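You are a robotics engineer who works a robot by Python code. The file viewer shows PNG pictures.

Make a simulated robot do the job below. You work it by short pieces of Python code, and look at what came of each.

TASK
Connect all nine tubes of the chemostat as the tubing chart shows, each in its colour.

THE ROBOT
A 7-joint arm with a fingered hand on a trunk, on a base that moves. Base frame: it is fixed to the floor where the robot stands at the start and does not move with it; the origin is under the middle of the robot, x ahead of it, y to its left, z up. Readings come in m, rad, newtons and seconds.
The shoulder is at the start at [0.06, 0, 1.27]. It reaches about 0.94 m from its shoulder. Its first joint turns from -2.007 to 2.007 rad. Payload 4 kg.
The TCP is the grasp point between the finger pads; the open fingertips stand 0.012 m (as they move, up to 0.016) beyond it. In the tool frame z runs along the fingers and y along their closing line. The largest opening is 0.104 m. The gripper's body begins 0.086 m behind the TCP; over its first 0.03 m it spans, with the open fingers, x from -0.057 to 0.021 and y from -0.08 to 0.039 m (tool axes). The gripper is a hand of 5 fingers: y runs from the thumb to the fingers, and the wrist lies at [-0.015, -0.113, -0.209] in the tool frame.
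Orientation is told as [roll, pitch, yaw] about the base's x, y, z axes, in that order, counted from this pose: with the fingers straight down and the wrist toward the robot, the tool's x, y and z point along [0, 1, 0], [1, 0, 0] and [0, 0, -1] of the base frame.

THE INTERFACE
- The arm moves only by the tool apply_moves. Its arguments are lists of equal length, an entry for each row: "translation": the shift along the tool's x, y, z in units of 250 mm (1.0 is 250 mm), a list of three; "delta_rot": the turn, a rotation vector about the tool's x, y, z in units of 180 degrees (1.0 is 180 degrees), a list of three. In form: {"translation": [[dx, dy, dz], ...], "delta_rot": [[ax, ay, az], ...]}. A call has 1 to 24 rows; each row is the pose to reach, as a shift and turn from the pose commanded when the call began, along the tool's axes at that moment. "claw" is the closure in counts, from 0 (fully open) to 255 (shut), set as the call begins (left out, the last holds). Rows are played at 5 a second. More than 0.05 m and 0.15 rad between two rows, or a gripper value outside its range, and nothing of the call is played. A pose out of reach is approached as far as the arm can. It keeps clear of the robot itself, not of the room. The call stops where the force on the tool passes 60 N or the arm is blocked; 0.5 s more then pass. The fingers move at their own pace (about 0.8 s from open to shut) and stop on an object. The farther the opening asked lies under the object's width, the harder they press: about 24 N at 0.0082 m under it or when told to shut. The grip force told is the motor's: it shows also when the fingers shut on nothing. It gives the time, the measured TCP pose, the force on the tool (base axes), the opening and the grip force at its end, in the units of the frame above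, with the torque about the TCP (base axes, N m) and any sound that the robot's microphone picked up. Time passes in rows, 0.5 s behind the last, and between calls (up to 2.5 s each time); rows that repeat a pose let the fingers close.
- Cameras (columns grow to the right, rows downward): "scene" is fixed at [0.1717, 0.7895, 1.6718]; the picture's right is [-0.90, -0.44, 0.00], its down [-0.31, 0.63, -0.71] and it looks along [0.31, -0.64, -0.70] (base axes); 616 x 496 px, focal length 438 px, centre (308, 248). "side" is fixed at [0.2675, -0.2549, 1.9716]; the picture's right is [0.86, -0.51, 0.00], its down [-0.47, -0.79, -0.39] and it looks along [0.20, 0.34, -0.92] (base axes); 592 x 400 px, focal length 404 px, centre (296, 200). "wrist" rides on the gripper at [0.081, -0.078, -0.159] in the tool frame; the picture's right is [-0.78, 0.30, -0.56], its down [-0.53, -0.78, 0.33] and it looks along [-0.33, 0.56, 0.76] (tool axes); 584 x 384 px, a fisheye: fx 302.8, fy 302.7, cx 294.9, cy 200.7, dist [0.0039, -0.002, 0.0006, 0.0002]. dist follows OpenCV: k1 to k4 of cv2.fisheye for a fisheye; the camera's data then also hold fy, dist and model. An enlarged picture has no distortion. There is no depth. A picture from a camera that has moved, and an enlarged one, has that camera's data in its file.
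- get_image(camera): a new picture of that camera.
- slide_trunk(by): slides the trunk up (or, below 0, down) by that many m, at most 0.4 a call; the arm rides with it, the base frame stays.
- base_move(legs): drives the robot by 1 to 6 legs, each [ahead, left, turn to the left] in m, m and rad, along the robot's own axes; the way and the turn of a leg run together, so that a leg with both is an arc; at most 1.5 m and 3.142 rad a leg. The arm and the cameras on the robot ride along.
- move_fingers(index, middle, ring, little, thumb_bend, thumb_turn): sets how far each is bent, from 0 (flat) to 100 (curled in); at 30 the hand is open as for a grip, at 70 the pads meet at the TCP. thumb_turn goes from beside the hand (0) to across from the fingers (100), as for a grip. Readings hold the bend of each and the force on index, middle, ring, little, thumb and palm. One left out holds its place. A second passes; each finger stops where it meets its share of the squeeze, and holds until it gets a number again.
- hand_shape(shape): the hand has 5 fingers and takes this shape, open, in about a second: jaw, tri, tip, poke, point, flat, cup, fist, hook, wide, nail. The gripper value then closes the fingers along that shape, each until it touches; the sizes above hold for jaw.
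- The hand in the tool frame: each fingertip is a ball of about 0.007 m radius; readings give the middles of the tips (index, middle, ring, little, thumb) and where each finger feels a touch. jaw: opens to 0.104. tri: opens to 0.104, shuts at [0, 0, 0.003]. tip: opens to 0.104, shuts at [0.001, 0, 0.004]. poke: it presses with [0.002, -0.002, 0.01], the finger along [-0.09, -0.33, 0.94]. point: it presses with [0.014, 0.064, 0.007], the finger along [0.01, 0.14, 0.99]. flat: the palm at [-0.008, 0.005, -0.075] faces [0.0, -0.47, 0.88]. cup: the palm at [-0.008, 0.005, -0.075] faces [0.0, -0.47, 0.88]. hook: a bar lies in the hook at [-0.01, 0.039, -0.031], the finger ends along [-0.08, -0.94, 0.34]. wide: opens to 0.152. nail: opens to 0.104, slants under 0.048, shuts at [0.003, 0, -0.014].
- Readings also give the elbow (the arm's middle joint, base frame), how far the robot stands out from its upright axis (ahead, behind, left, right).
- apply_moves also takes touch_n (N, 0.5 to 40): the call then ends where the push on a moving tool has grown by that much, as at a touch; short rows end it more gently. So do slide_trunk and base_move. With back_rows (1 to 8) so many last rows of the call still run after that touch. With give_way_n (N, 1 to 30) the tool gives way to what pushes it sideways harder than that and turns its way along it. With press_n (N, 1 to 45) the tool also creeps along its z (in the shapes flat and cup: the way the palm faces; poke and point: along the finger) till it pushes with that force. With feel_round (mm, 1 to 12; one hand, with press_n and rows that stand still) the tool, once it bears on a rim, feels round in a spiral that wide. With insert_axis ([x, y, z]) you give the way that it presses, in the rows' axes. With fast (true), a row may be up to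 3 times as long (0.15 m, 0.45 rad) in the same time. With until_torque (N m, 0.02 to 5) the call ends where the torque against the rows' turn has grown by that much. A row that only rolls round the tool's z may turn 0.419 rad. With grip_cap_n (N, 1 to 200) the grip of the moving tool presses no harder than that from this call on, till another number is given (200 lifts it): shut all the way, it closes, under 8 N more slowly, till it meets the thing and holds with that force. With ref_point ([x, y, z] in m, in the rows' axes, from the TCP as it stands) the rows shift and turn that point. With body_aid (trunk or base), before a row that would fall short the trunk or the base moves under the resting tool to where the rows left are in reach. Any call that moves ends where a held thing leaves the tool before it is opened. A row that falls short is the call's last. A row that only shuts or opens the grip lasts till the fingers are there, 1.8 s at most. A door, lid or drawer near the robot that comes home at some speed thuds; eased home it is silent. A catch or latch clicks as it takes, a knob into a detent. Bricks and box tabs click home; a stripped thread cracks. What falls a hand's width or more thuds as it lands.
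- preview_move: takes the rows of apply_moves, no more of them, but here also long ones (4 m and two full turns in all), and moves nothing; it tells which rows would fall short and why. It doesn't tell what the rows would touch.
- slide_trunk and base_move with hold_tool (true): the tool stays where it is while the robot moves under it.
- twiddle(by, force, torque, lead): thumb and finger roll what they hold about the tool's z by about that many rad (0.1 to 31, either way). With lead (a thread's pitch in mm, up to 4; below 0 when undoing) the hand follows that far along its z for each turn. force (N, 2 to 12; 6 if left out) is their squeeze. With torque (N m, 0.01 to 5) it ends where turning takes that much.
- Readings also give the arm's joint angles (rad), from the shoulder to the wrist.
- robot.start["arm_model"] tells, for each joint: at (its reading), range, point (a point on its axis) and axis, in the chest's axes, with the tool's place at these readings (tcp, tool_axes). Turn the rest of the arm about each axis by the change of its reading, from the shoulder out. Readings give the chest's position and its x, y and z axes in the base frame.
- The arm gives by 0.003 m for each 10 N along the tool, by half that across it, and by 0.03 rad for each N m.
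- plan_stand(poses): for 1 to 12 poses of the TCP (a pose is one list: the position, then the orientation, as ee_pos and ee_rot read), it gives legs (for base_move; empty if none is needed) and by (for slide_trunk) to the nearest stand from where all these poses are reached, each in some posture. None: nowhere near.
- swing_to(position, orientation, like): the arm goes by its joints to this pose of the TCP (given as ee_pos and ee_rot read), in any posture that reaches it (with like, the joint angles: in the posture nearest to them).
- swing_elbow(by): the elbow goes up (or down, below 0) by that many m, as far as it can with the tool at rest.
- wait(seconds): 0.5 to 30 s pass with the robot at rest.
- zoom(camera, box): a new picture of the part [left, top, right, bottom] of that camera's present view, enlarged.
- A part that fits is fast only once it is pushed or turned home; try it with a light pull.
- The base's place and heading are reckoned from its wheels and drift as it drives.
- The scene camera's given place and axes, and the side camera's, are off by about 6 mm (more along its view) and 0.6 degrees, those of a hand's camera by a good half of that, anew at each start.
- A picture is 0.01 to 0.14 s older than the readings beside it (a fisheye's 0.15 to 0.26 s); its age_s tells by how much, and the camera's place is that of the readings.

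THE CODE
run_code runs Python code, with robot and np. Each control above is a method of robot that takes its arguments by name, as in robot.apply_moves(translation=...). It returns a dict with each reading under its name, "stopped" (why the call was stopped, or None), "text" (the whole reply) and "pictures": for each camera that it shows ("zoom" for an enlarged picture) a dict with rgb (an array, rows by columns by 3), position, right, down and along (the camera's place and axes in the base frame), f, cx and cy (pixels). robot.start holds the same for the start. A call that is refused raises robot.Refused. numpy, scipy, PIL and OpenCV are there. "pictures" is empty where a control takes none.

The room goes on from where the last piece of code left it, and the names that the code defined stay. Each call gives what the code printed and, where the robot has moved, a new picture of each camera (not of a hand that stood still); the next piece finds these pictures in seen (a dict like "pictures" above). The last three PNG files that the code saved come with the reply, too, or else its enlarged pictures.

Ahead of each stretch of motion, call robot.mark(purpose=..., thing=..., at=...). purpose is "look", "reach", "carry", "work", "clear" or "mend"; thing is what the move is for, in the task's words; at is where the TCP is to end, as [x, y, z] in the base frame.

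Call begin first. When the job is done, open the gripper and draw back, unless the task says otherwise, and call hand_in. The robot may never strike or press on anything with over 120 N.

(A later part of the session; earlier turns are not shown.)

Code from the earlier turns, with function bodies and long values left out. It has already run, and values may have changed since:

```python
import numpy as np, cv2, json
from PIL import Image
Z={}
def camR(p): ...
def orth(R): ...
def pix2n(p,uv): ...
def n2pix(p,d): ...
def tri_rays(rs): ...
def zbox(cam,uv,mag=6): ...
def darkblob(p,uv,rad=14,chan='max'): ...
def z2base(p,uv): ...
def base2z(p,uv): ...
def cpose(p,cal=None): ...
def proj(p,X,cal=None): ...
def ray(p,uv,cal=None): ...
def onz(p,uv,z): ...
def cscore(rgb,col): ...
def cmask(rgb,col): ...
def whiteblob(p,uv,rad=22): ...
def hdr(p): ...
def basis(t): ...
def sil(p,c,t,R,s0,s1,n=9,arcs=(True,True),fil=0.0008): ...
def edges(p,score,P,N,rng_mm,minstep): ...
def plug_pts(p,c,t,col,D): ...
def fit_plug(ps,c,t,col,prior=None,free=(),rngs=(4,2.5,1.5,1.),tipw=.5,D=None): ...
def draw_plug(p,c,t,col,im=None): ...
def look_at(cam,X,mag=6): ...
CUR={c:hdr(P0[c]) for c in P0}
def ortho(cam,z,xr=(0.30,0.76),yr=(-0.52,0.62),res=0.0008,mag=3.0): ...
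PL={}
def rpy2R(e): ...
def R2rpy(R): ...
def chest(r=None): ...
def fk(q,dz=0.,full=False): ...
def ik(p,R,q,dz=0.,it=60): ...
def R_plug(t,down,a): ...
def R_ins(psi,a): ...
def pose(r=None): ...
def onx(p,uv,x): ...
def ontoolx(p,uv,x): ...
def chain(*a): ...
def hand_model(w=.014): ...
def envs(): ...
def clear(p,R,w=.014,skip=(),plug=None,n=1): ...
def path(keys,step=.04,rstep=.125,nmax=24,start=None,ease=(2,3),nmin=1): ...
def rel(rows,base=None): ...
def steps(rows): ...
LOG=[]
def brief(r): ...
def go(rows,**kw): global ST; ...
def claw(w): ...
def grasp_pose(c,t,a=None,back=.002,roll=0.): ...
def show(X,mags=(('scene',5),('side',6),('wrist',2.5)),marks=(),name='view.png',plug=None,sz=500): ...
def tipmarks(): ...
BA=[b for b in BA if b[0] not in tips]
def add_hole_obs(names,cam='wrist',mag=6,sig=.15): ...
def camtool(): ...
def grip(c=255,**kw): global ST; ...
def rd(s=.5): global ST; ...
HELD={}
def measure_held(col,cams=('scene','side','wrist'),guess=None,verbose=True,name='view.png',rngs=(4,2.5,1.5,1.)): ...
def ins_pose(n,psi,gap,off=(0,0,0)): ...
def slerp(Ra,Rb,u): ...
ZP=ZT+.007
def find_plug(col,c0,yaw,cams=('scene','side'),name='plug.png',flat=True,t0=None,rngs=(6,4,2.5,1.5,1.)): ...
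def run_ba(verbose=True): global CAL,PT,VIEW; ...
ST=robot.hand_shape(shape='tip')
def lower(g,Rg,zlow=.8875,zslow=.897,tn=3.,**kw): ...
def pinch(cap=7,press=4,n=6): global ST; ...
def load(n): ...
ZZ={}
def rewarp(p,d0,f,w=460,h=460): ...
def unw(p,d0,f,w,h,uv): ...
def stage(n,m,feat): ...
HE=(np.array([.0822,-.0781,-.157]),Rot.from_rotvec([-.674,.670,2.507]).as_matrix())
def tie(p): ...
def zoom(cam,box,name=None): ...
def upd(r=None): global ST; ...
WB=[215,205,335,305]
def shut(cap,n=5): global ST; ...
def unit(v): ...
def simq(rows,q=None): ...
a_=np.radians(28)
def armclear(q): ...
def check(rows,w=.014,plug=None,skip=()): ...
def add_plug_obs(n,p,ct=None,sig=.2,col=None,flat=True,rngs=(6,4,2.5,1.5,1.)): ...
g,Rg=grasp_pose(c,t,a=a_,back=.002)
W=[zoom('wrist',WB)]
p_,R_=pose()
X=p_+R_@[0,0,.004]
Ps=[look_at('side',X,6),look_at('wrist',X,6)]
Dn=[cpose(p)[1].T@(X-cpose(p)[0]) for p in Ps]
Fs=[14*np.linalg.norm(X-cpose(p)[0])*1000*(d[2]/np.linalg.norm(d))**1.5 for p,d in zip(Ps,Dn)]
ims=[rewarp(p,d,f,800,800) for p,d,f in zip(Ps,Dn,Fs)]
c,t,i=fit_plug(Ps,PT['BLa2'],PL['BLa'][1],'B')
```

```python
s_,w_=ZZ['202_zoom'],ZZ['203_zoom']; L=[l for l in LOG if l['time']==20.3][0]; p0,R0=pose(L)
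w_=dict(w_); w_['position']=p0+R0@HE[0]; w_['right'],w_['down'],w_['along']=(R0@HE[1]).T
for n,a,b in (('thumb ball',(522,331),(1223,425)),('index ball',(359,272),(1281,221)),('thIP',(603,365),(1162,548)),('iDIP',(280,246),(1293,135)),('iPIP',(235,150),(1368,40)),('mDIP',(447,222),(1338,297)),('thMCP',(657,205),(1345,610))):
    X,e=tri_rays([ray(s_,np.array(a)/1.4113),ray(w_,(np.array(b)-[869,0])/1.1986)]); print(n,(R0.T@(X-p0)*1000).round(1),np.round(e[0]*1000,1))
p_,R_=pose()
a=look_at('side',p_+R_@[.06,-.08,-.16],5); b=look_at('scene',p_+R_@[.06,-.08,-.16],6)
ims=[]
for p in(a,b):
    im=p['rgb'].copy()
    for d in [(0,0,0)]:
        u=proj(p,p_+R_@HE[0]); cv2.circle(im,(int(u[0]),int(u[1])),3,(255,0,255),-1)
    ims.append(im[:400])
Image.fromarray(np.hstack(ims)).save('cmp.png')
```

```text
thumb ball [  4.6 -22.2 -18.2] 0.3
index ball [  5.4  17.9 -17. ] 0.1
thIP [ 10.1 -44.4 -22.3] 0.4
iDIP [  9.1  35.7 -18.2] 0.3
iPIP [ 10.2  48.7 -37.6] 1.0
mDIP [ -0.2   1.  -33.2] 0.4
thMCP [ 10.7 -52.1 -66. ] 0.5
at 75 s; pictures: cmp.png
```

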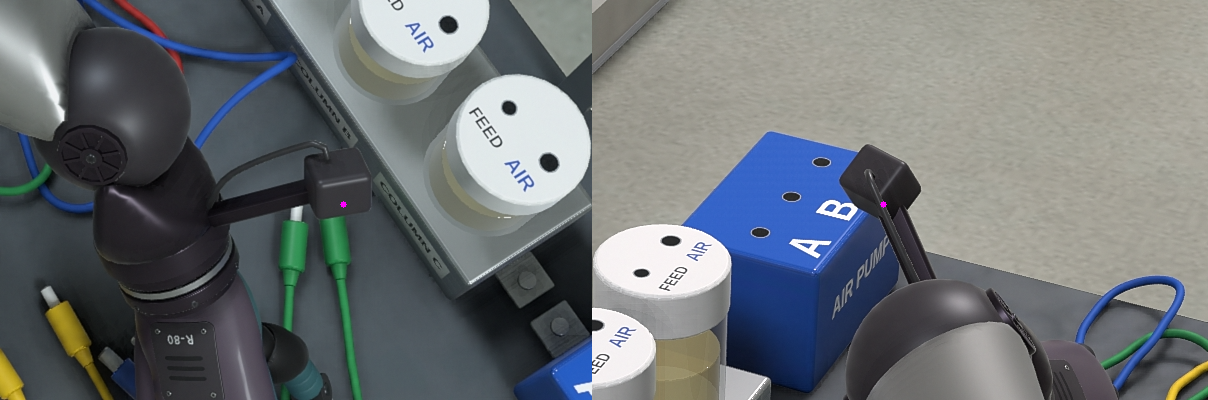

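```python
SHAPE='nail'
tip_model=hand_model
def hand_model(w=.009):
    d=(w-.009)/2
    H=chain(('itip',(.002,.0115+d,-.0145),.0075),('iDIP',(.002,.029+d,-.016),.0085),('iPIP',(.004,.043+.75*d,-.034),.009),('iMCP',(.006,.027,-.075),.012))
    H+=chain(('ttip',(.002,-.0115-d,-.015),.0078),('tIP',(.002,-.034-d,-.018),.009),('tMCP',(.008,-.044-.7*d,-.060),.012),('tbase',(.005,-.03,-.088),.018))
    H+=chain(('mMCP',(-.012,.028,-.075),.011),('mPIP',(-.012,.025,-.034),.009),('mDIP',(-.01,.002,-.032),.008),('mtip',(-.009,-.004,-.047),.007))
    H+=chain(('rMCP',(-.03,.025,-.078),.011),('rPIP',(-.031,.022,-.037),.009),('rDIP',(-.027,.0,-.039),.008),('rtip',(-.025,-.007,-.055),.007))
    H+=chain(('lMCP',(-.047,.02,-.086),.011),('lPIP',(-.049,.015,-.048),.009),('lDIP',(-.042,-.003,-.047),.008),('ltip',(-.036,-.01,-.062),.007))
    H+=[('palm',np.array((x,y,z)),.018) for x in(-.038,-.018,.004) for y,z in((.015,-.088),(-.01,-.103),(-.035,-.118))]
    H+=[('wrist',np.array(p),r) for p,r in(((-.015,-.06,-.14),.04),((-.015,-.09,-.18),.05),((-.015,-.113,-.209),.055))]
    H+=[('cam',np.array((.086,-.085,-.167)),.024),('cam',np.array((.05,-.09,-.175)),.012)]
    return [h[0] for h in H],np.array([h[1] for h in H]),np.array([h[2] for h in H])
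def opn(w,n=1):
    global ST
    ST=robot.apply_moves(translation=[[0,0,0]]*n,delta_rot=[[0,0,0]]*n,claw=claw(w)); LOG.append({k:v for k,v in ST.items() if k!='pictures'}); brief(ST); upd()
robot.mark(purpose='mend',thing='blue tube end, grip anew with the nails',at=[.50,-.258,.88])
opn(.021)
PAD=np.array([.002,-.0008,-.0145]); a_=np.radians(22)
p_,R_=pose(); t=unit([.80,-.6,0]); g,Rg=grasp_pose(np.array([.504,-.259,ZP+.0015]),t,a=a_,back=.002)
go(path([(p_+[0,0,.03],R_),(g+[0,0,.058],Rg)],step=.02))
ST=robot.slide_trunk(by=-.10,hold_tool=True); brief(ST)
ST=robot.hand_shape(shape='nail'); upd()
PL['BLa']=find_plug('B',[.504,-.259,.889],127,cams=('side','wrist'),flat=False)
```

```text
t 76.8 stop None pos [0.5001, -0.2563, 0.893] F [-0.4, -0.6, -0.1] T [-0.01, 0.01, 0.01] w 0.0217 grip 0.0 ff [0.0, 0.0, 0.0, 0.1, 0.0, 0.0]
  q [-0.709, 1.927, -1.232, 1.691, -1.826, -0.606, -1.365] elbow [0.3092, 0.2139, 1.1451] trunk [-0.851, 0.139] tips [-0.0001, 0.0171, 0.0036] [0.0, -0.0181, 0.0033]
  > mean force: [-0.06, -0.11, 0.42]
  > joints allow a turn about the tool's z of: [6.283, 0.0]
  > stops so far: 1
t 78.5 stop None pos [0.503, -0.262, 0.9331] F [0.0, -0.1, 0.4] T [-0.03, -0.01, -0.02] w 0.0218 grip 0.1 ff [0.0, 0.0, 0.0, 0.0, 0.0, 0.0]
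  q [-0.579, 1.751, -1.302, 1.653, -1.948, -0.784, -1.62] elbow [0.349, 0.1896, 1.2089] trunk [-0.851, 0.139] tips [-0.0001, 0.0171, 0.0036] [0.0, -0.0181, 0.0033]
  > joints allow a turn about the tool's z of: [6.283, -0.524]
  > stops so far: 1
  off [-1.7819 -1.4135 -0.0066] [0.37 0.01 0.13]
t 80.6 stop None pos [0.5035, -0.2611, 0.934] F [0.3, 0.3, -0.4] T [-0.01, 0.02, -0.03] w 0.0218 grip 0.0 ff [0.0, 0.0, 0.1, 0.0, 0.0, 0.0]
  q [-0.602, 1.602, -1.454, 1.733, -2.033, -0.897, -1.728] elbow [0.3469, 0.1981, 1.1625] trunk [-0.751, 0.239] tips [-0.0001, 0.0171, 0.0036] [0.0, -0.0181, 0.0033]
  > stops so far: 1
plug [ 0.5028 -0.26    0.8897] [ 0.7907 -0.6122 -0.0092] yaw 127.7 inl 52 59 0.18
at 82 s; pictures: scene, wrist, side, plug.png
```

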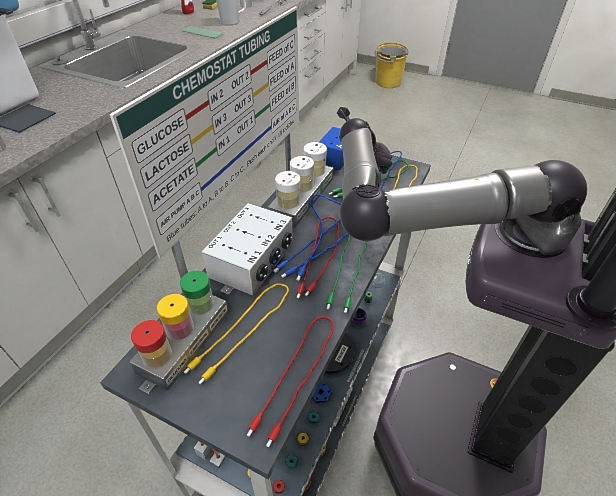

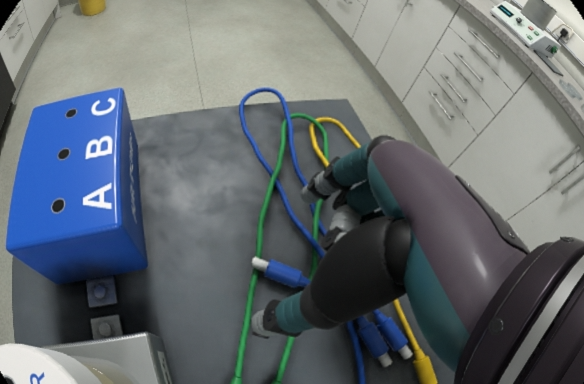

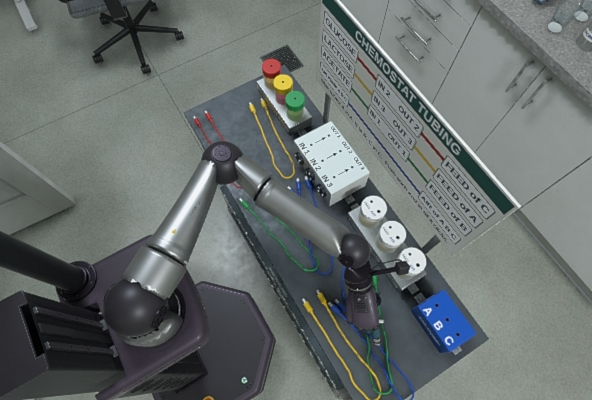

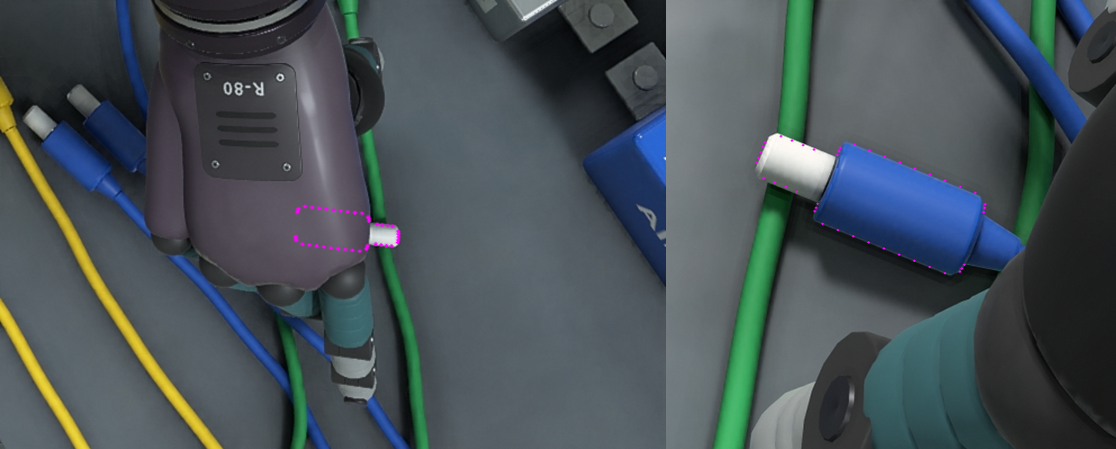

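```python
c=PL['BLa'][0].copy(); c[2]=ZP+.0015; yw=np.radians(114); t=np.array([np.sin(yw),np.cos(yw),0])
g,Rg=grasp_pose(c,t,a=a_,back=.002); print(g)
rows=path([(g+[0,0,.045],Rg),(g+[0,0,.018],Rg)],step=.007,rstep=.05); check(rows,.02)
go(rows,claw=claw(.022))
rd(.5)
ps=show(c,marks=tipmarks(),mags=(('side',6),('wrist',3)),plug=(*PL['BLa'],'B'))
```

```text
[ 0.5039 -0.2614  0.8751]
rows 10 steps [0.006 0.045] least 9 (0.019, 'table', 'itip') end (0.019, 'table', 'itip') forearm (0.101, 'colB') qend [-0.62  1.61 -1.33  1.82 -1.82 -0.66 -2.04] ik 0.0001
   ['every row is in reach']
t 84.0 stop None pos [0.5045, -0.2626, 0.8924] F [0.1, 0.7, 0.2] T [0.02, 0.0, 0.02] w 0.022 grip 0.0 ff [0.0, 0.1, 0.0, 0.0, 0.0, 0.0]
  q [-0.595, 1.578, -1.306, 1.806, -1.857, -0.632, -2.026] elbow [0.3502, 0.1938, 1.17] trunk [-0.751, 0.239] tips [0.0027, 0.0182, -0.0139] [0.0035, -0.0189, -0.015]
  > joints allow a turn about the tool's z of: [6.283, -0.175]
  > stops so far: 1
  off [ 0.6043 -1.2092 -0.7066] [-0.12  0.3  -0.13]
t 84.5 stop None pos [0.5047, -0.2624, 0.8922] F [-0.5, 0.3, -0.1] T [-0.01, -0.01, 0.01] w 0.0222 grip 0.1 ff [0.1, 0.1, 0.0, 0.1, 0.0, 0.1]
  q [-0.595, 1.578, -1.306, 1.806, -1.857, -0.632, -2.026] elbow [0.3502, 0.1938, 1.17] trunk [-0.751, 0.239] tips [0.0027, 0.0182, -0.0139] [0.0035, -0.0189, -0.015]
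  > mean force: [0.15, 0.13, -0.15]
  > stops so far: 1
at 84 s; pictures: scene, wrist, side, view.png
```

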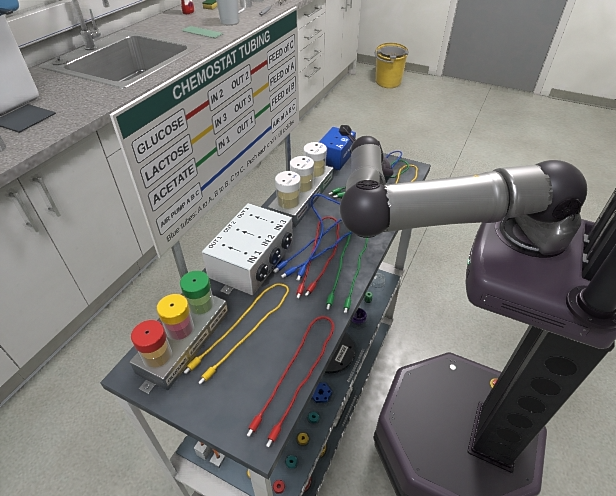

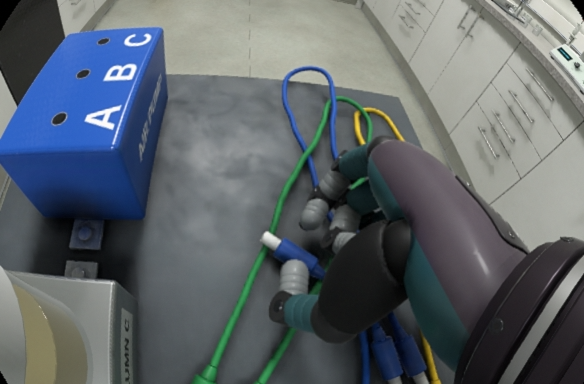

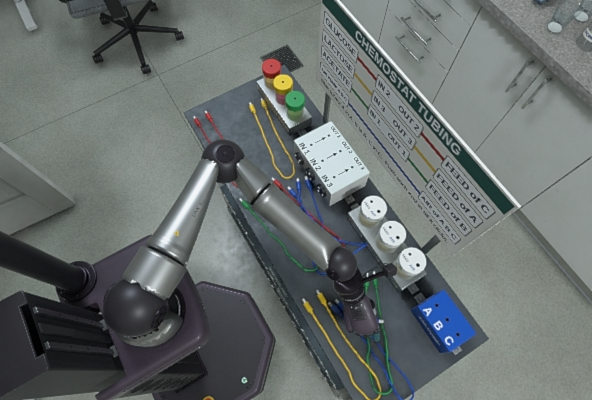

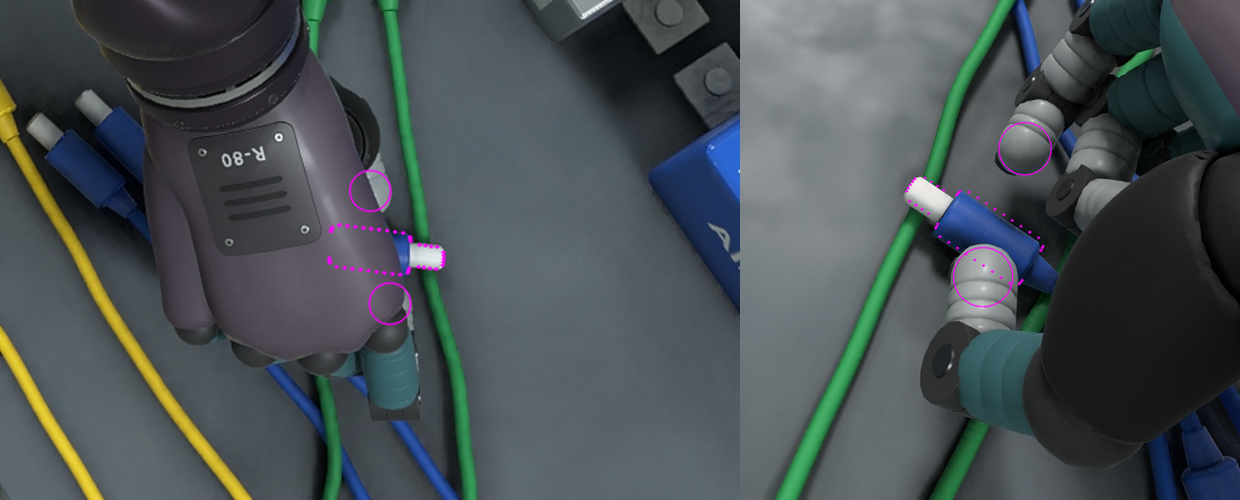

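```python
lower(g,Rg,tn=3.,zlow=.872,zslow=.880)
WB=[225,195,345,295]; W=[zoom('wrist',WB)]
shut(10); W.append(zoom('wrist',WB))
p_,R_=pose()
go([(p_+[0,0,z],R_) for z in(.005,.013,.021,.021)]); W.append(zoom('wrist',WB))
Image.fromarray(np.hstack([w['rgb'] for w in W])).save('cmp.png')
```

```text
t 86.9 stop stopped in row 7: the force on the tool changed by as much as was asked; the commanded pose now lies on the row's line, as far along as the tool got pos [0.5033, -0.2608, 0.8742] F [0.0, 0.4, 2.2] T [-0.01, 0.05, -0.02] w 0.0219 grip 0.0 ff [0.1, 0.1, 0.0, 0.1, 1.1, 0.0]
  q [-0.592, 1.602, -1.267, 1.799, -1.829, -0.6, -2.018] elbow [0.3483, 0.1927, 1.16] trunk [-0.753, 0.237] tips [0.0027, 0.0182, -0.0139] [0.0035, -0.0189, -0.015]
  > touch: [-, -, -, -, [-0.0019, -0.0208, -0.0067]]
  > joints allow a turn about the tool's z of: [5.934, -0.175]
  > stops so far: 1
  > stopped in row 7: the force on the tool changed by as much as was asked; the commanded pose now lies on the row's line, as far along as the tool got
  off [-0.5957  0.5908  2.2   ] [-0.05 -0.11 -0.25]
t 88.8 stop None pos [0.5033, -0.261, 0.8743] F [-0.6, -0.8, 1.0] T [0.05, 0.02, -0.01] w 0.0084 grip 4.4 ff [4.9, 0.0, 0.1, 0.1, 5.3, 0.0]
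  q [-0.592, 1.6, -1.267, 1.799, -1.827, -0.599, -2.019] elbow [0.3483, 0.1927, 1.16] trunk [-0.753, 0.237] tips [0.0034, 0.01, -0.014] [0.0021, -0.0138, -0.0153]
  > mean force: [0.12, -0.2, 1.47]
  > touch: [[0.0039, 0.0047, -0.0138], -, -, -, [0.0009, -0.0079, -0.0138]]
  > joints allow a turn about the tool's z of: [5.934, -0.175]
  > stops so far: 1
t 90.0 stop None pos [0.5027, -0.2615, 0.8937] F [0.0, 0.4, -0.3] T [-0.01, 0.01, 0.01] w 0.0084 grip 4.3 ff [4.9, 0.1, 0.0, 0.1, 4.6, 0.0]
  q [-0.599, 1.567, -1.299, 1.819, -1.854, -0.621, -2.033] elbow [0.3484, 0.195, 1.1743] trunk [-0.753, 0.237] tips [0.0034, 0.01, -0.014] [0.0021, -0.0138, -0.0153]
  > touch: [[0.0044, 0.0049, -0.0137], -, -, -, [0.0026, -0.0076, -0.0142]]
  > joints allow a turn about the tool's z of: [6.283, -0.175]
  > stops so far: 1
  off [-0.6 -0.5 -1.6] [-0.1  -0.08 -0.23]
at 90 s; pictures: scene, wrist, side, cmp.png
```

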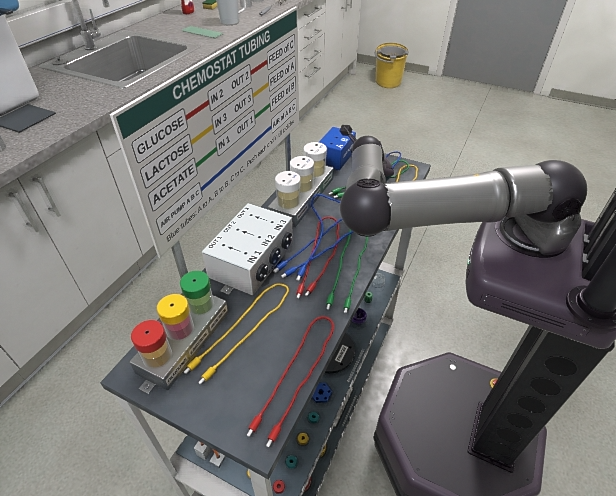

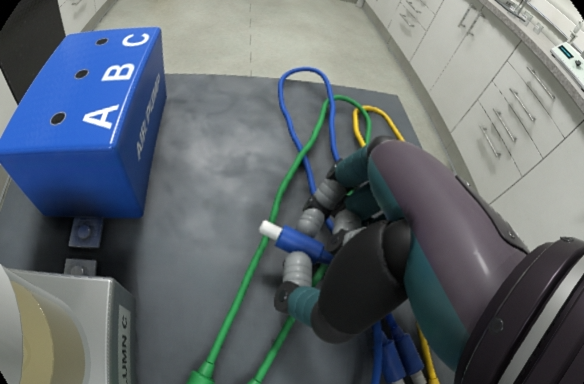

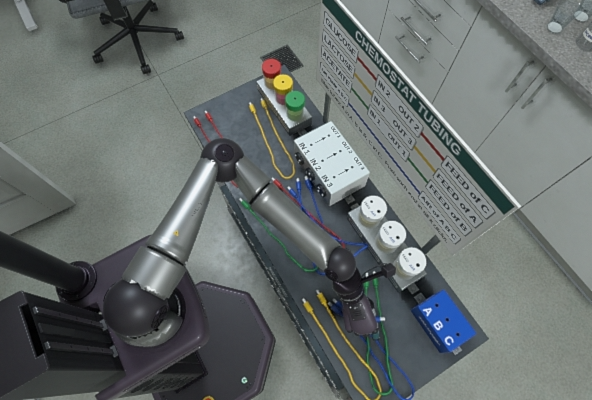

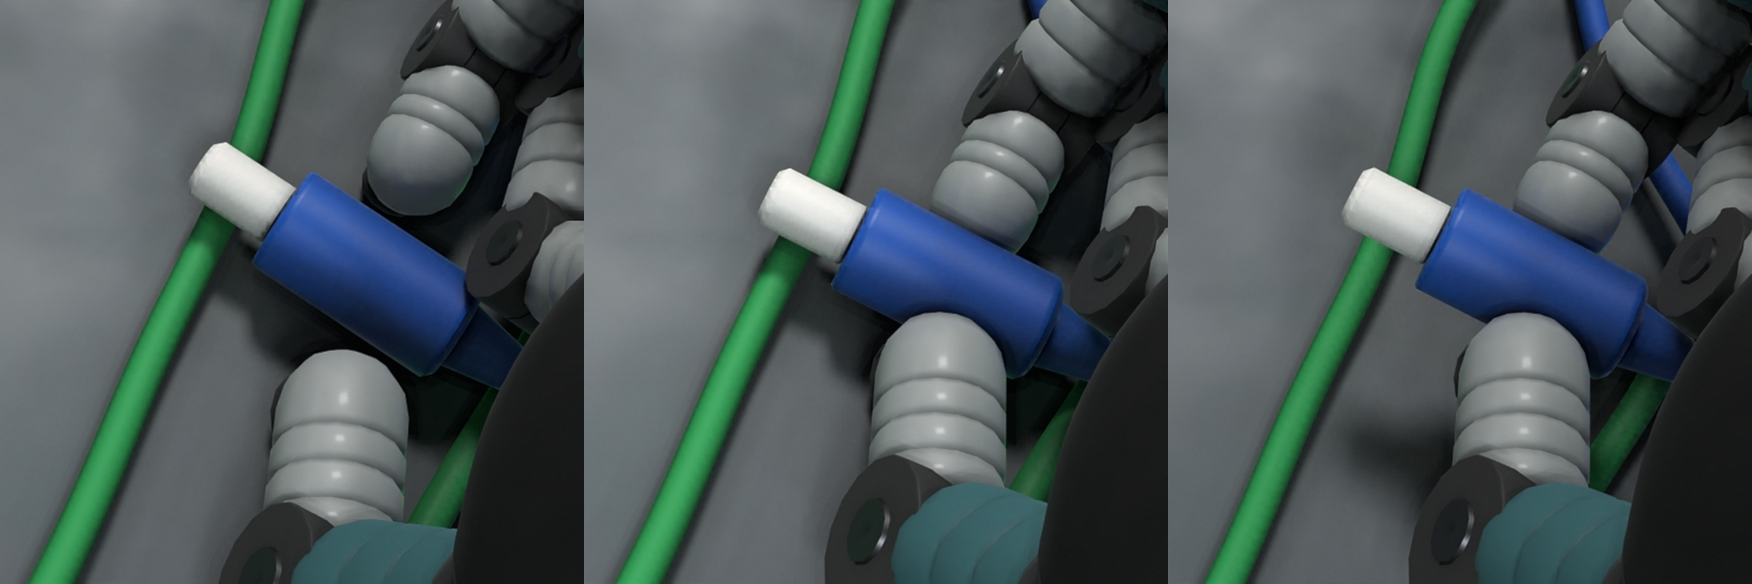

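```python
def held_wrist(col,guess=None,name='held.png',mag=4.5,rngs=(6,4,2.5,1.5,1.),sig_t=.3):
    "the plug in the tool frame from the hand camera alone"
    p,R=pose(); c0,t0=guess or (HELD['c'],HELD['t']); c,t=p+R@c0,R@t0
    q=look_at('wrist',c+.004*t,mag); ym=(ST['fingertips'][0][1]+ST['fingertips'][4][1])/2; 
    c,t,i=fit_plug([q],c,t,col,prior=lambda c,t:np.r_[((R.T@(c-p))[1]-ym)/.0015,(R.T@(c-p)-c0)/.004,(R.T@t-t0)/sig_t],rngs=rngs)
    ct,tt=R.T@(c-p),R.T@t
    print('held',(ct*1000).round(1),'a',np.degrees(np.arctan2(tt[2],tt[0])).round(1),'side',np.degrees(np.arcsin(tt[1])).round(1),'inl',i['inl'],i['n'],round(i['rms'],2))
    if name: Image.fromarray(draw_plug(q,c,t,col)).save(name)
    HELD.update(c=ct,t=tt,col=col); return ct,tt
NOMN=(PAD+.002*np.array([np.cos(a_),0,np.sin(a_)]),unit([np.cos(a_),.1,np.sin(a_)]))
held_wrist('B',NOMN,name=None)
p_,R_=pose(); h,Rh=ins_pose('PC',-25,.02)
K1=R_plug([.2,-1,-.15],[.65,0,-.75],a_); K2=R_plug([0,-.6,-.8],[1,0,-.1],a_)
rows=path([(p_+[0,0,.03],R_),(np.array([.52,-.29,.965]),K1),(np.array([.56,-.33,1.01]),K2)],step=.015,rstep=.11)
robot.mark(purpose='carry',thing='blue tube end to port C of the air pump',at=(h-[0,0,.032]).tolist())
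if check(rows,.009,plug=(HELD['c'],HELD['t'])):
    go(rows,claw=255,grip_cap_n=12)
    W=[W[-1],zoom('wrist',WB)]; Image.fromarray(np.hstack([w['rgb'] for w in W])).save('cmp.png')
    if ST['stopped'] is None: held_wrist('B')
```

```text
held [  4.4  -0.3 -11.9] a 20.4 side 5.4 inl 37 39 0.15
rows 24 steps [0.013 0.114] least 0 (0.0236, 'table', 'pbody') end (0.0649, 'air', 'ptip') forearm (0.104, 'colB') qend [ 0.25  1.06 -0.94  1.6  -1.35 -1.48 -1.02] ik 0.0001
   ['every row is in reach']
t 95.9 stop None pos [0.5596, -0.33, 1.0115] F [-0.5, 0.5, -0.7] T [-0.02, -0.03, 0.01] w 0.0076 grip 5.2 ff [5.7, 0.0, 0.0, 0.1, 5.6, 0.0]
  q [0.241, 1.079, -0.967, 1.588, -1.332, -1.513, -1.014] elbow [0.3578, -0.0775, 1.34] trunk [-0.753, 0.237] tips [0.004, 0.0107, -0.0145] [0.0024, -0.0141, -0.0152]
  > touch: [[0.0024, 0.0049, -0.0139], -, -, -, [0.0028, -0.0086, -0.0154]]
  > joints allow a turn about the tool's z of: [6.283, -2.269]
  > stops so far: 1
  off [-0.4  0.   1.5] [ 0.19 -0.17  0.33]
held [  4.   -0.5 -11. ] a 10.1 side -6.0 inl 31 33 0.13
at 97 s; pictures: scene, wrist, side, cmp.png, held.png
```

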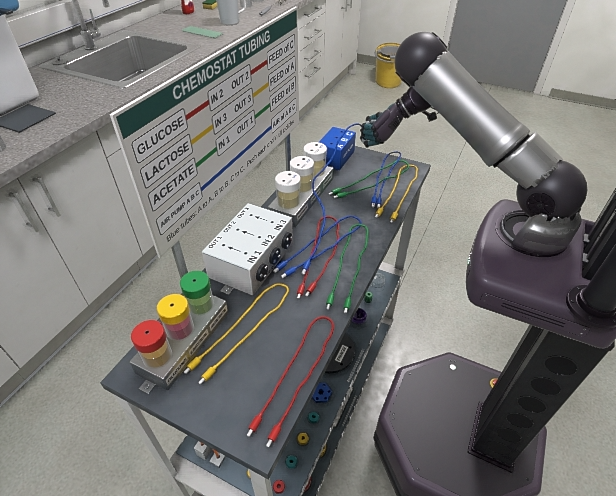

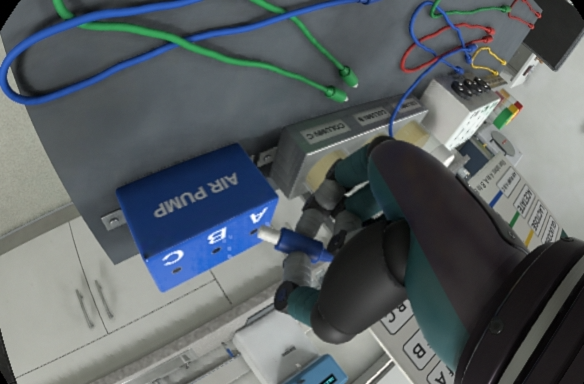

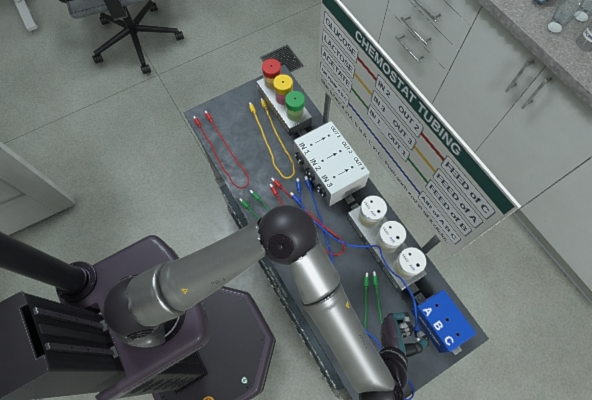

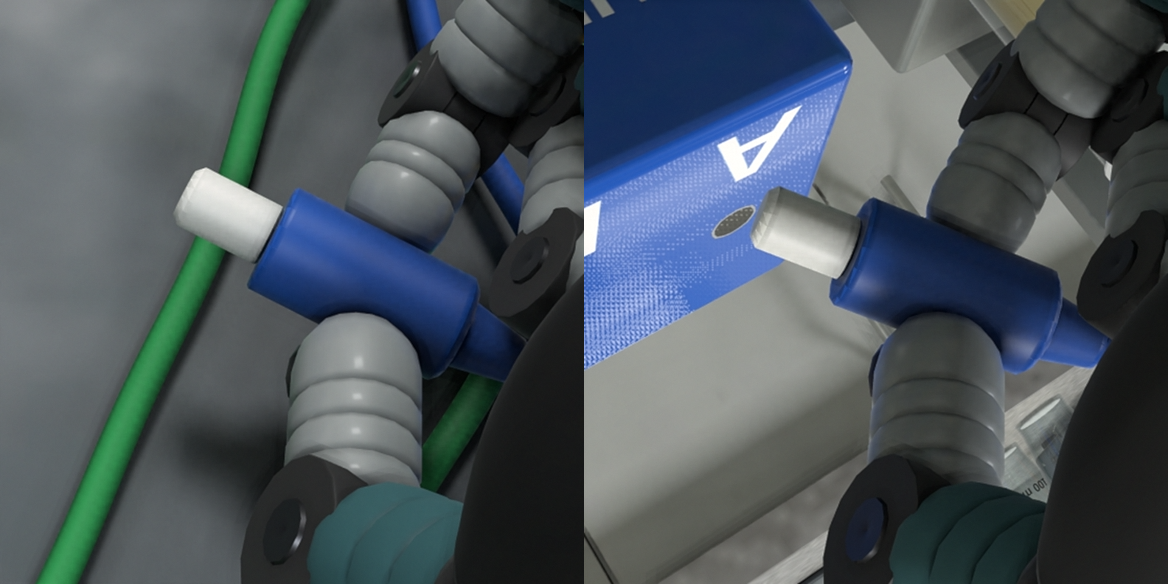

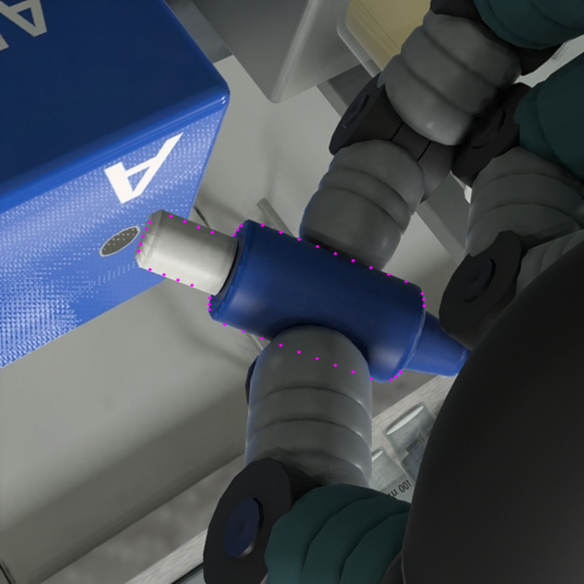

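```python
a=zoom('scene',[270,100,410,290]); b=zoom('side',[290,190,480,380])
Image.fromarray(np.hstack([a['rgb'],cv2.resize(b['rgb'],None,fx=1.24,fy=1.24)[:496]])).save('cmp.png')
p_,R_=pose()
ps=show(p_+R_@HELD['c'],mags=(('scene',6),('side',6)),plug=(p_+R_@HELD['c'],R_@HELD['t'],'B'),sz=600)
```

```text
at 100 s; pictures: cmp.png, view.png
```

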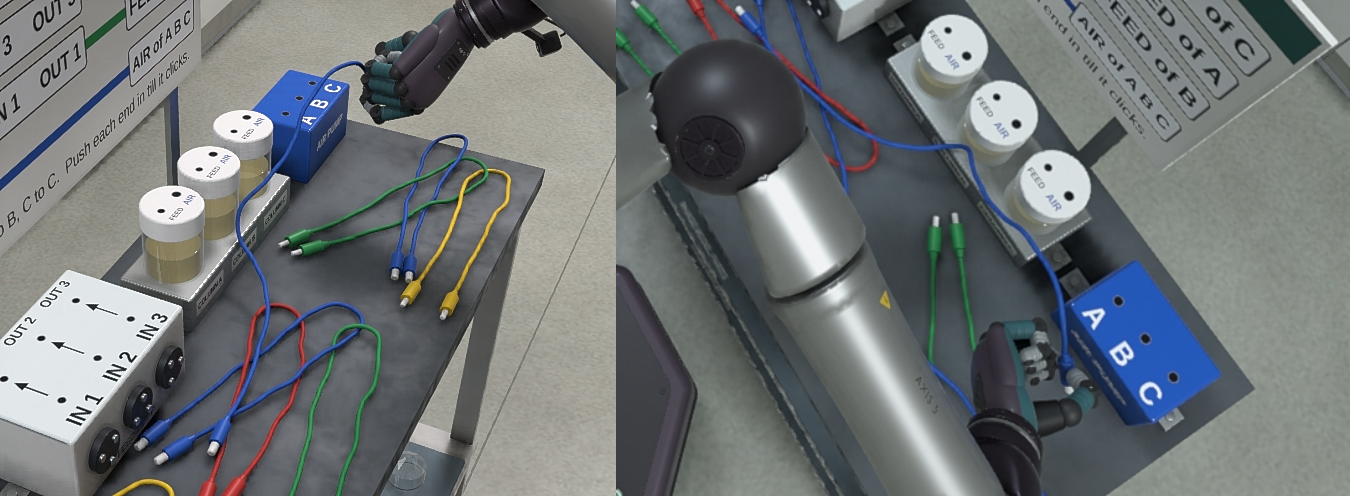

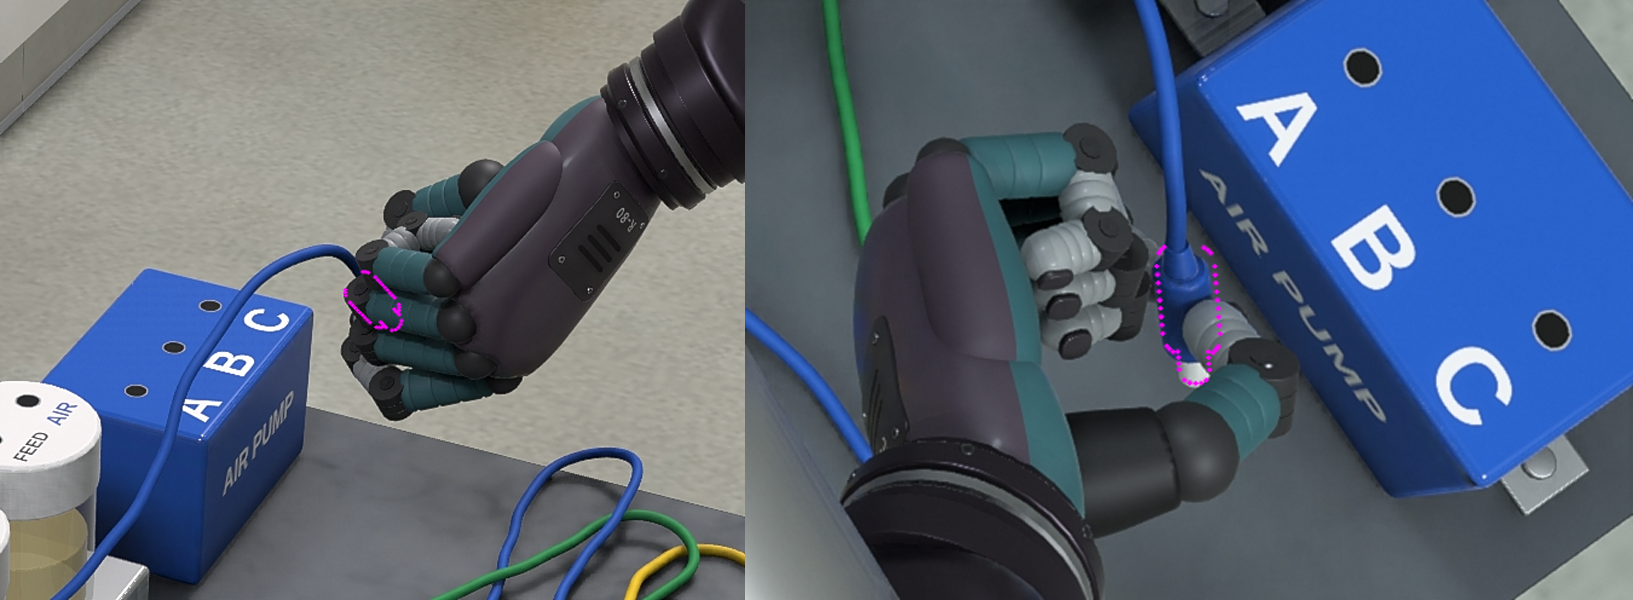

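```python
measure_held('B',cams=('side','wrist'),name='held.png')
HELD['t']=unit(HELD['t']); p_,R_=pose()
for psi in(-15,-8,0):
    h,Rh=ins_pose('PC',psi,0); print(psi,clear(h,Rh,.009,n=3),ik(h,Rh,ST['joint angles'],dz=-.1))
```

```text
plug in tool [  5.1741  -1.4197 -12.4839] a 15.0 side -4.8 | inl 54 63 0.19 | world [ 0.5462 -0.3319  1.0127] [-0.1101 -0.6642 -0.7394]
-15 [(0.0189, 'air', 'ttip'), (0.0311, 'table', 'cam'), (0.1074, 'colC', 'iPIP')] (array([ 0.5419,  1.1346, -0.643 ,  1.1751, -1.0523, -1.5411, -0.3096]), np.float64(1.145625359251778e-05))
-8 [(0.0189, 'air', 'ttip'), (0.0311, 'table', 'cam'), (0.109, 'colC', 'iPIP')] (array([ 0.6004,  1.1879, -0.6271,  1.0382, -1.118 , -1.6276, -0.2689]), np.float64(1.9635310422608992e-05))
0 [(0.0189, 'air', 'ttip'), (0.0355, 'table', 'cam'), (0.1118, 'colC', 'iPIP')] (array([ 0.6693,  1.2608, -0.6027,  0.8507, -1.181 , -1.7189, -0.2116]), np.float64(9.043321238852671e-05))
at 102 s; pictures: held.png
```

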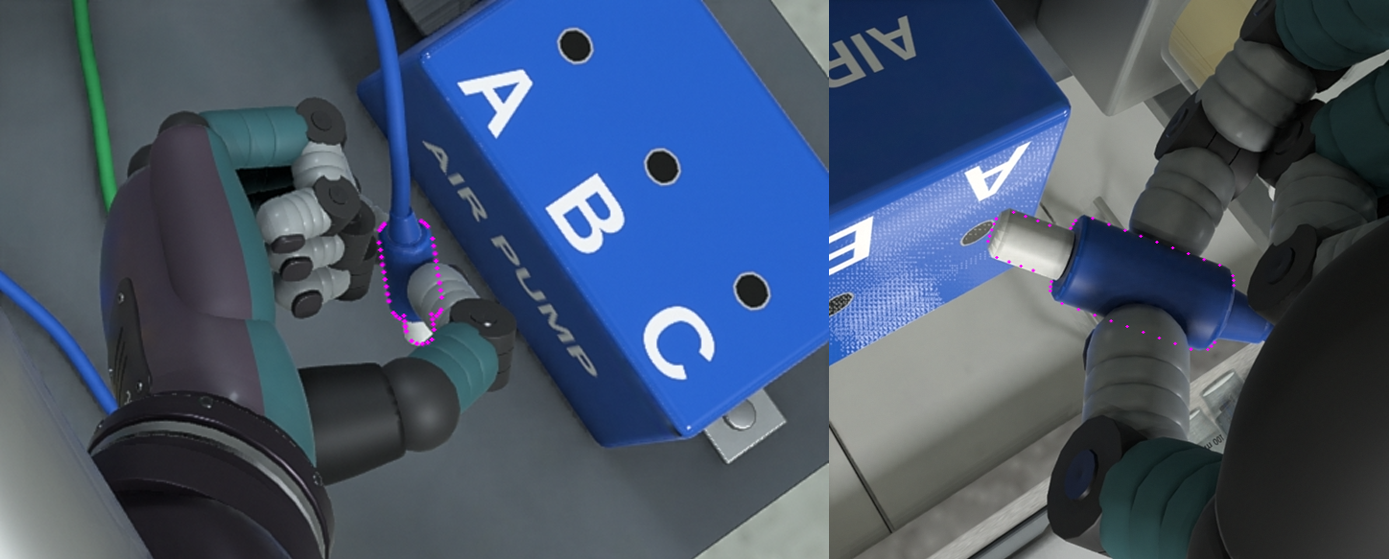

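```python
def simq(rows,q=None):
    q=np.array(ST['joint angles']) if q is None else q; out=[];es=[]; dz=ST['chest position'][2]-chest()[0][2]
    for p,R in rows:
        q,e=ik(p,R,q,dz,it=25); out.append(q); es.append(e)
    return np.array(out),max(es)
def chest(r=None):
    r=r or robot.start; return np.array(r['chest position']),orth(np.array(r['chest axes']).T)
h,Rh=ins_pose('PC',-10,.010)
rows=path([(h+[-.015,.005,.025],slerp(R_,Rh,.9)),(h,Rh)],step=.012,rstep=.08); rows+=[rows[-1]]
if check(rows,.009,plug=(HELD['c'],HELD['t'])):
    go(rows)
    held_wrist('B',name=None)
    measure_held('B',cams=('side','wrist'),name='held.png')
    ps=show(PT['PC']+[0,0,.015],mags=(('scene',6),('side',6),('wrist',4)),marks=[(PT[n],.0005) for n in('PA','PB','PC')])
```

```text
rows 14 steps [0.012 0.078] least 12 (0.01, 'air', 'ptip') end (0.01, 'air', 'ptip') forearm (0.113, 'table') qend [ 0.67  1.32 -0.47  0.99 -1.16 -1.53 -0.41] ik 0.0001
   ['every row is in reach']
t 108.0 stop None pos [0.6572, -0.3933, 0.9919] F [-0.1, -0.2, -0.5] T [0.01, 0.0, 0.02] w 0.0076 grip 5.3 ff [5.7, 0.0, 0.0, 0.0, 5.5, 0.0]
  q [0.614, 1.351, -0.593, 1.0, -1.051, -1.587, -0.389] elbow [0.3417, -0.1954, 1.2485] trunk [-0.753, 0.237] tips [0.004, 0.0107, -0.0145] [0.0024, -0.0141, -0.0152]
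  > touch: [[0.0028, 0.0052, -0.014], -, -, -, [0.0031, -0.0087, -0.0146]]
  > joints allow a turn about the tool's z of: [6.283, -2.967]
  > stops so far: 1
  off [ 0.9334 -0.7669 -0.7957] [-0.15  0.03  0.06]
held [ 4.  -0.1 -9.9] a 16.0 side -8.1 inl 24 25 0.13
plug in tool [ 2.6988  1.0663 -8.0725] a 14.9 side -11.3 | inl 25 29 0.18 | world [ 0.6491 -0.3906  0.9915] [-0.0238 -0.1139 -0.9932]
at 113 s; pictures: scene, wrist, side, held.png, view.png
```

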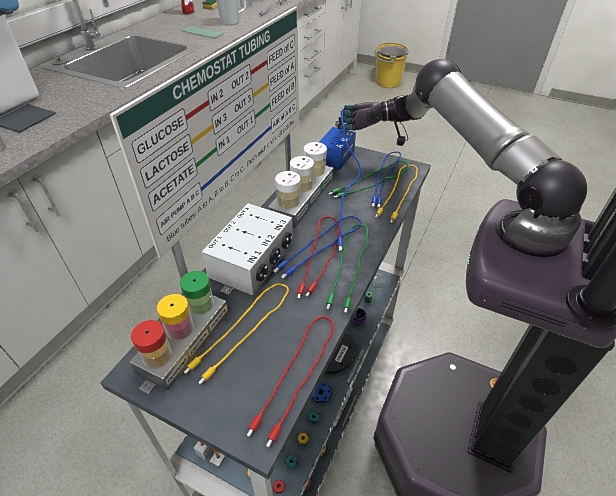

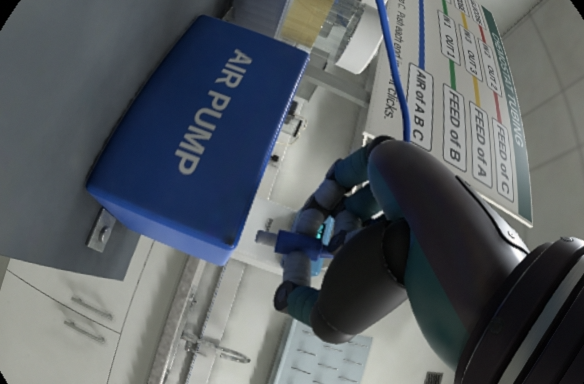

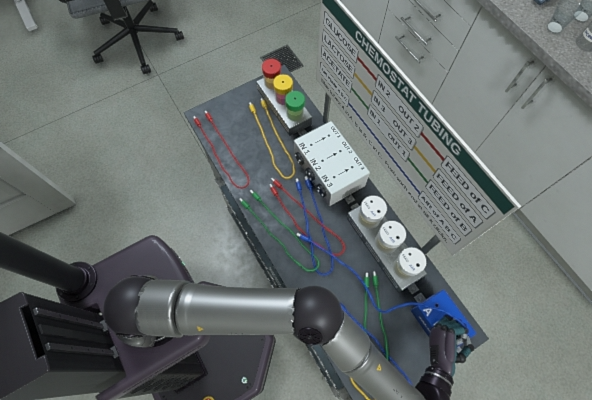

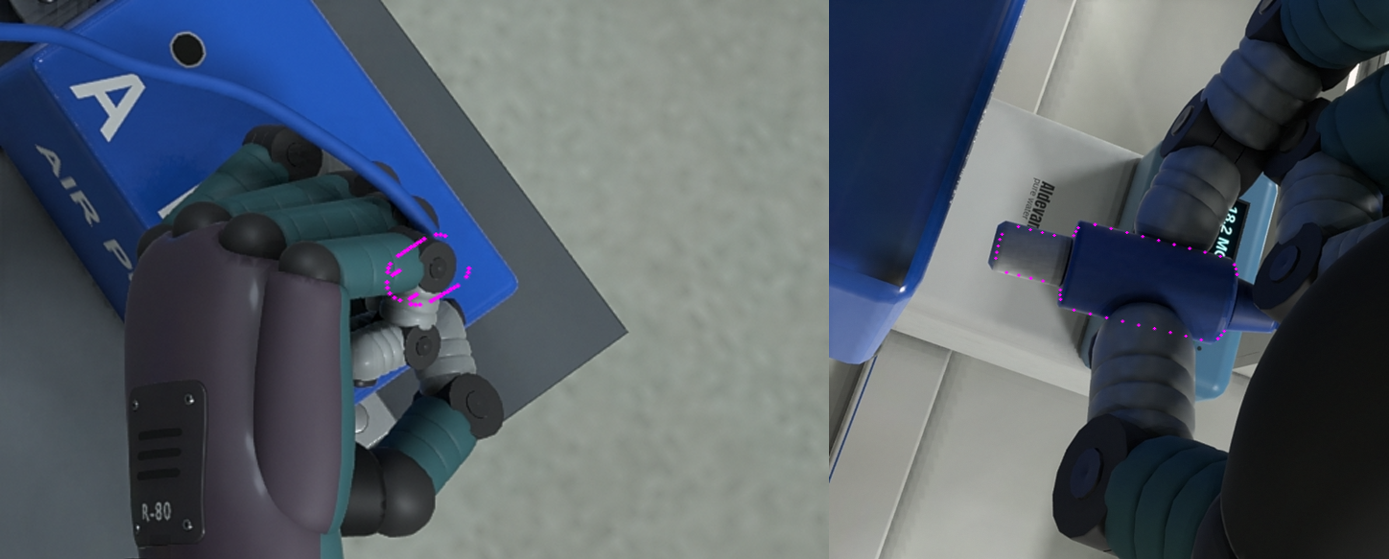

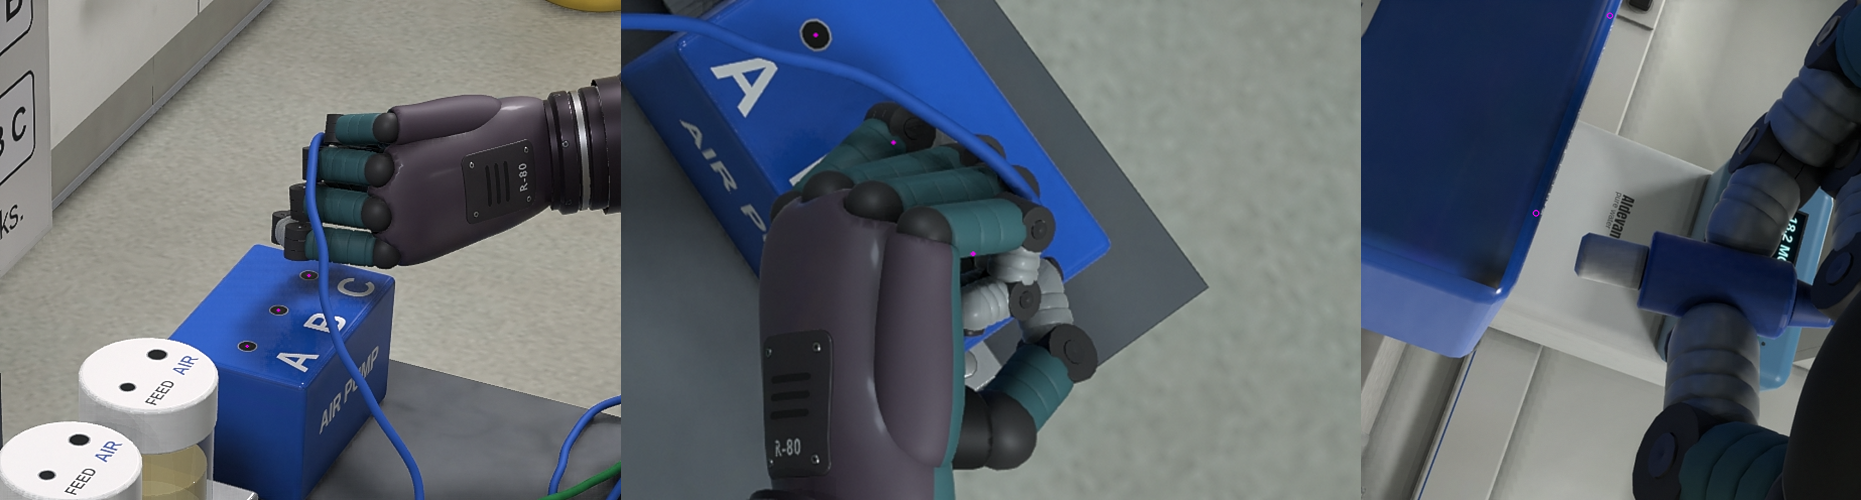

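```python
p_,R_=pose(); q=look_at('wrist',p_+R_@(HELD['c']+.004*HELD['t']),6); Z['q']=q
g_=(255*(q['rgb']/255.)**.6).astype(np.uint8)
a=cv2.resize(g_[150:440,110:500],None,fx=2.4,fy=2.4,interpolation=cv2.INTER_CUBIC)
b=cv2.resize(W[0]['rgb'][130:420,150:540],None,fx=2.4,fy=2.4,interpolation=cv2.INTER_CUBIC)
Image.fromarray(np.hstack([a,b])).save('cmp.png'); print(q['f'])
```

```text
1761.7
at 115 s; pictures: cmp.png
```

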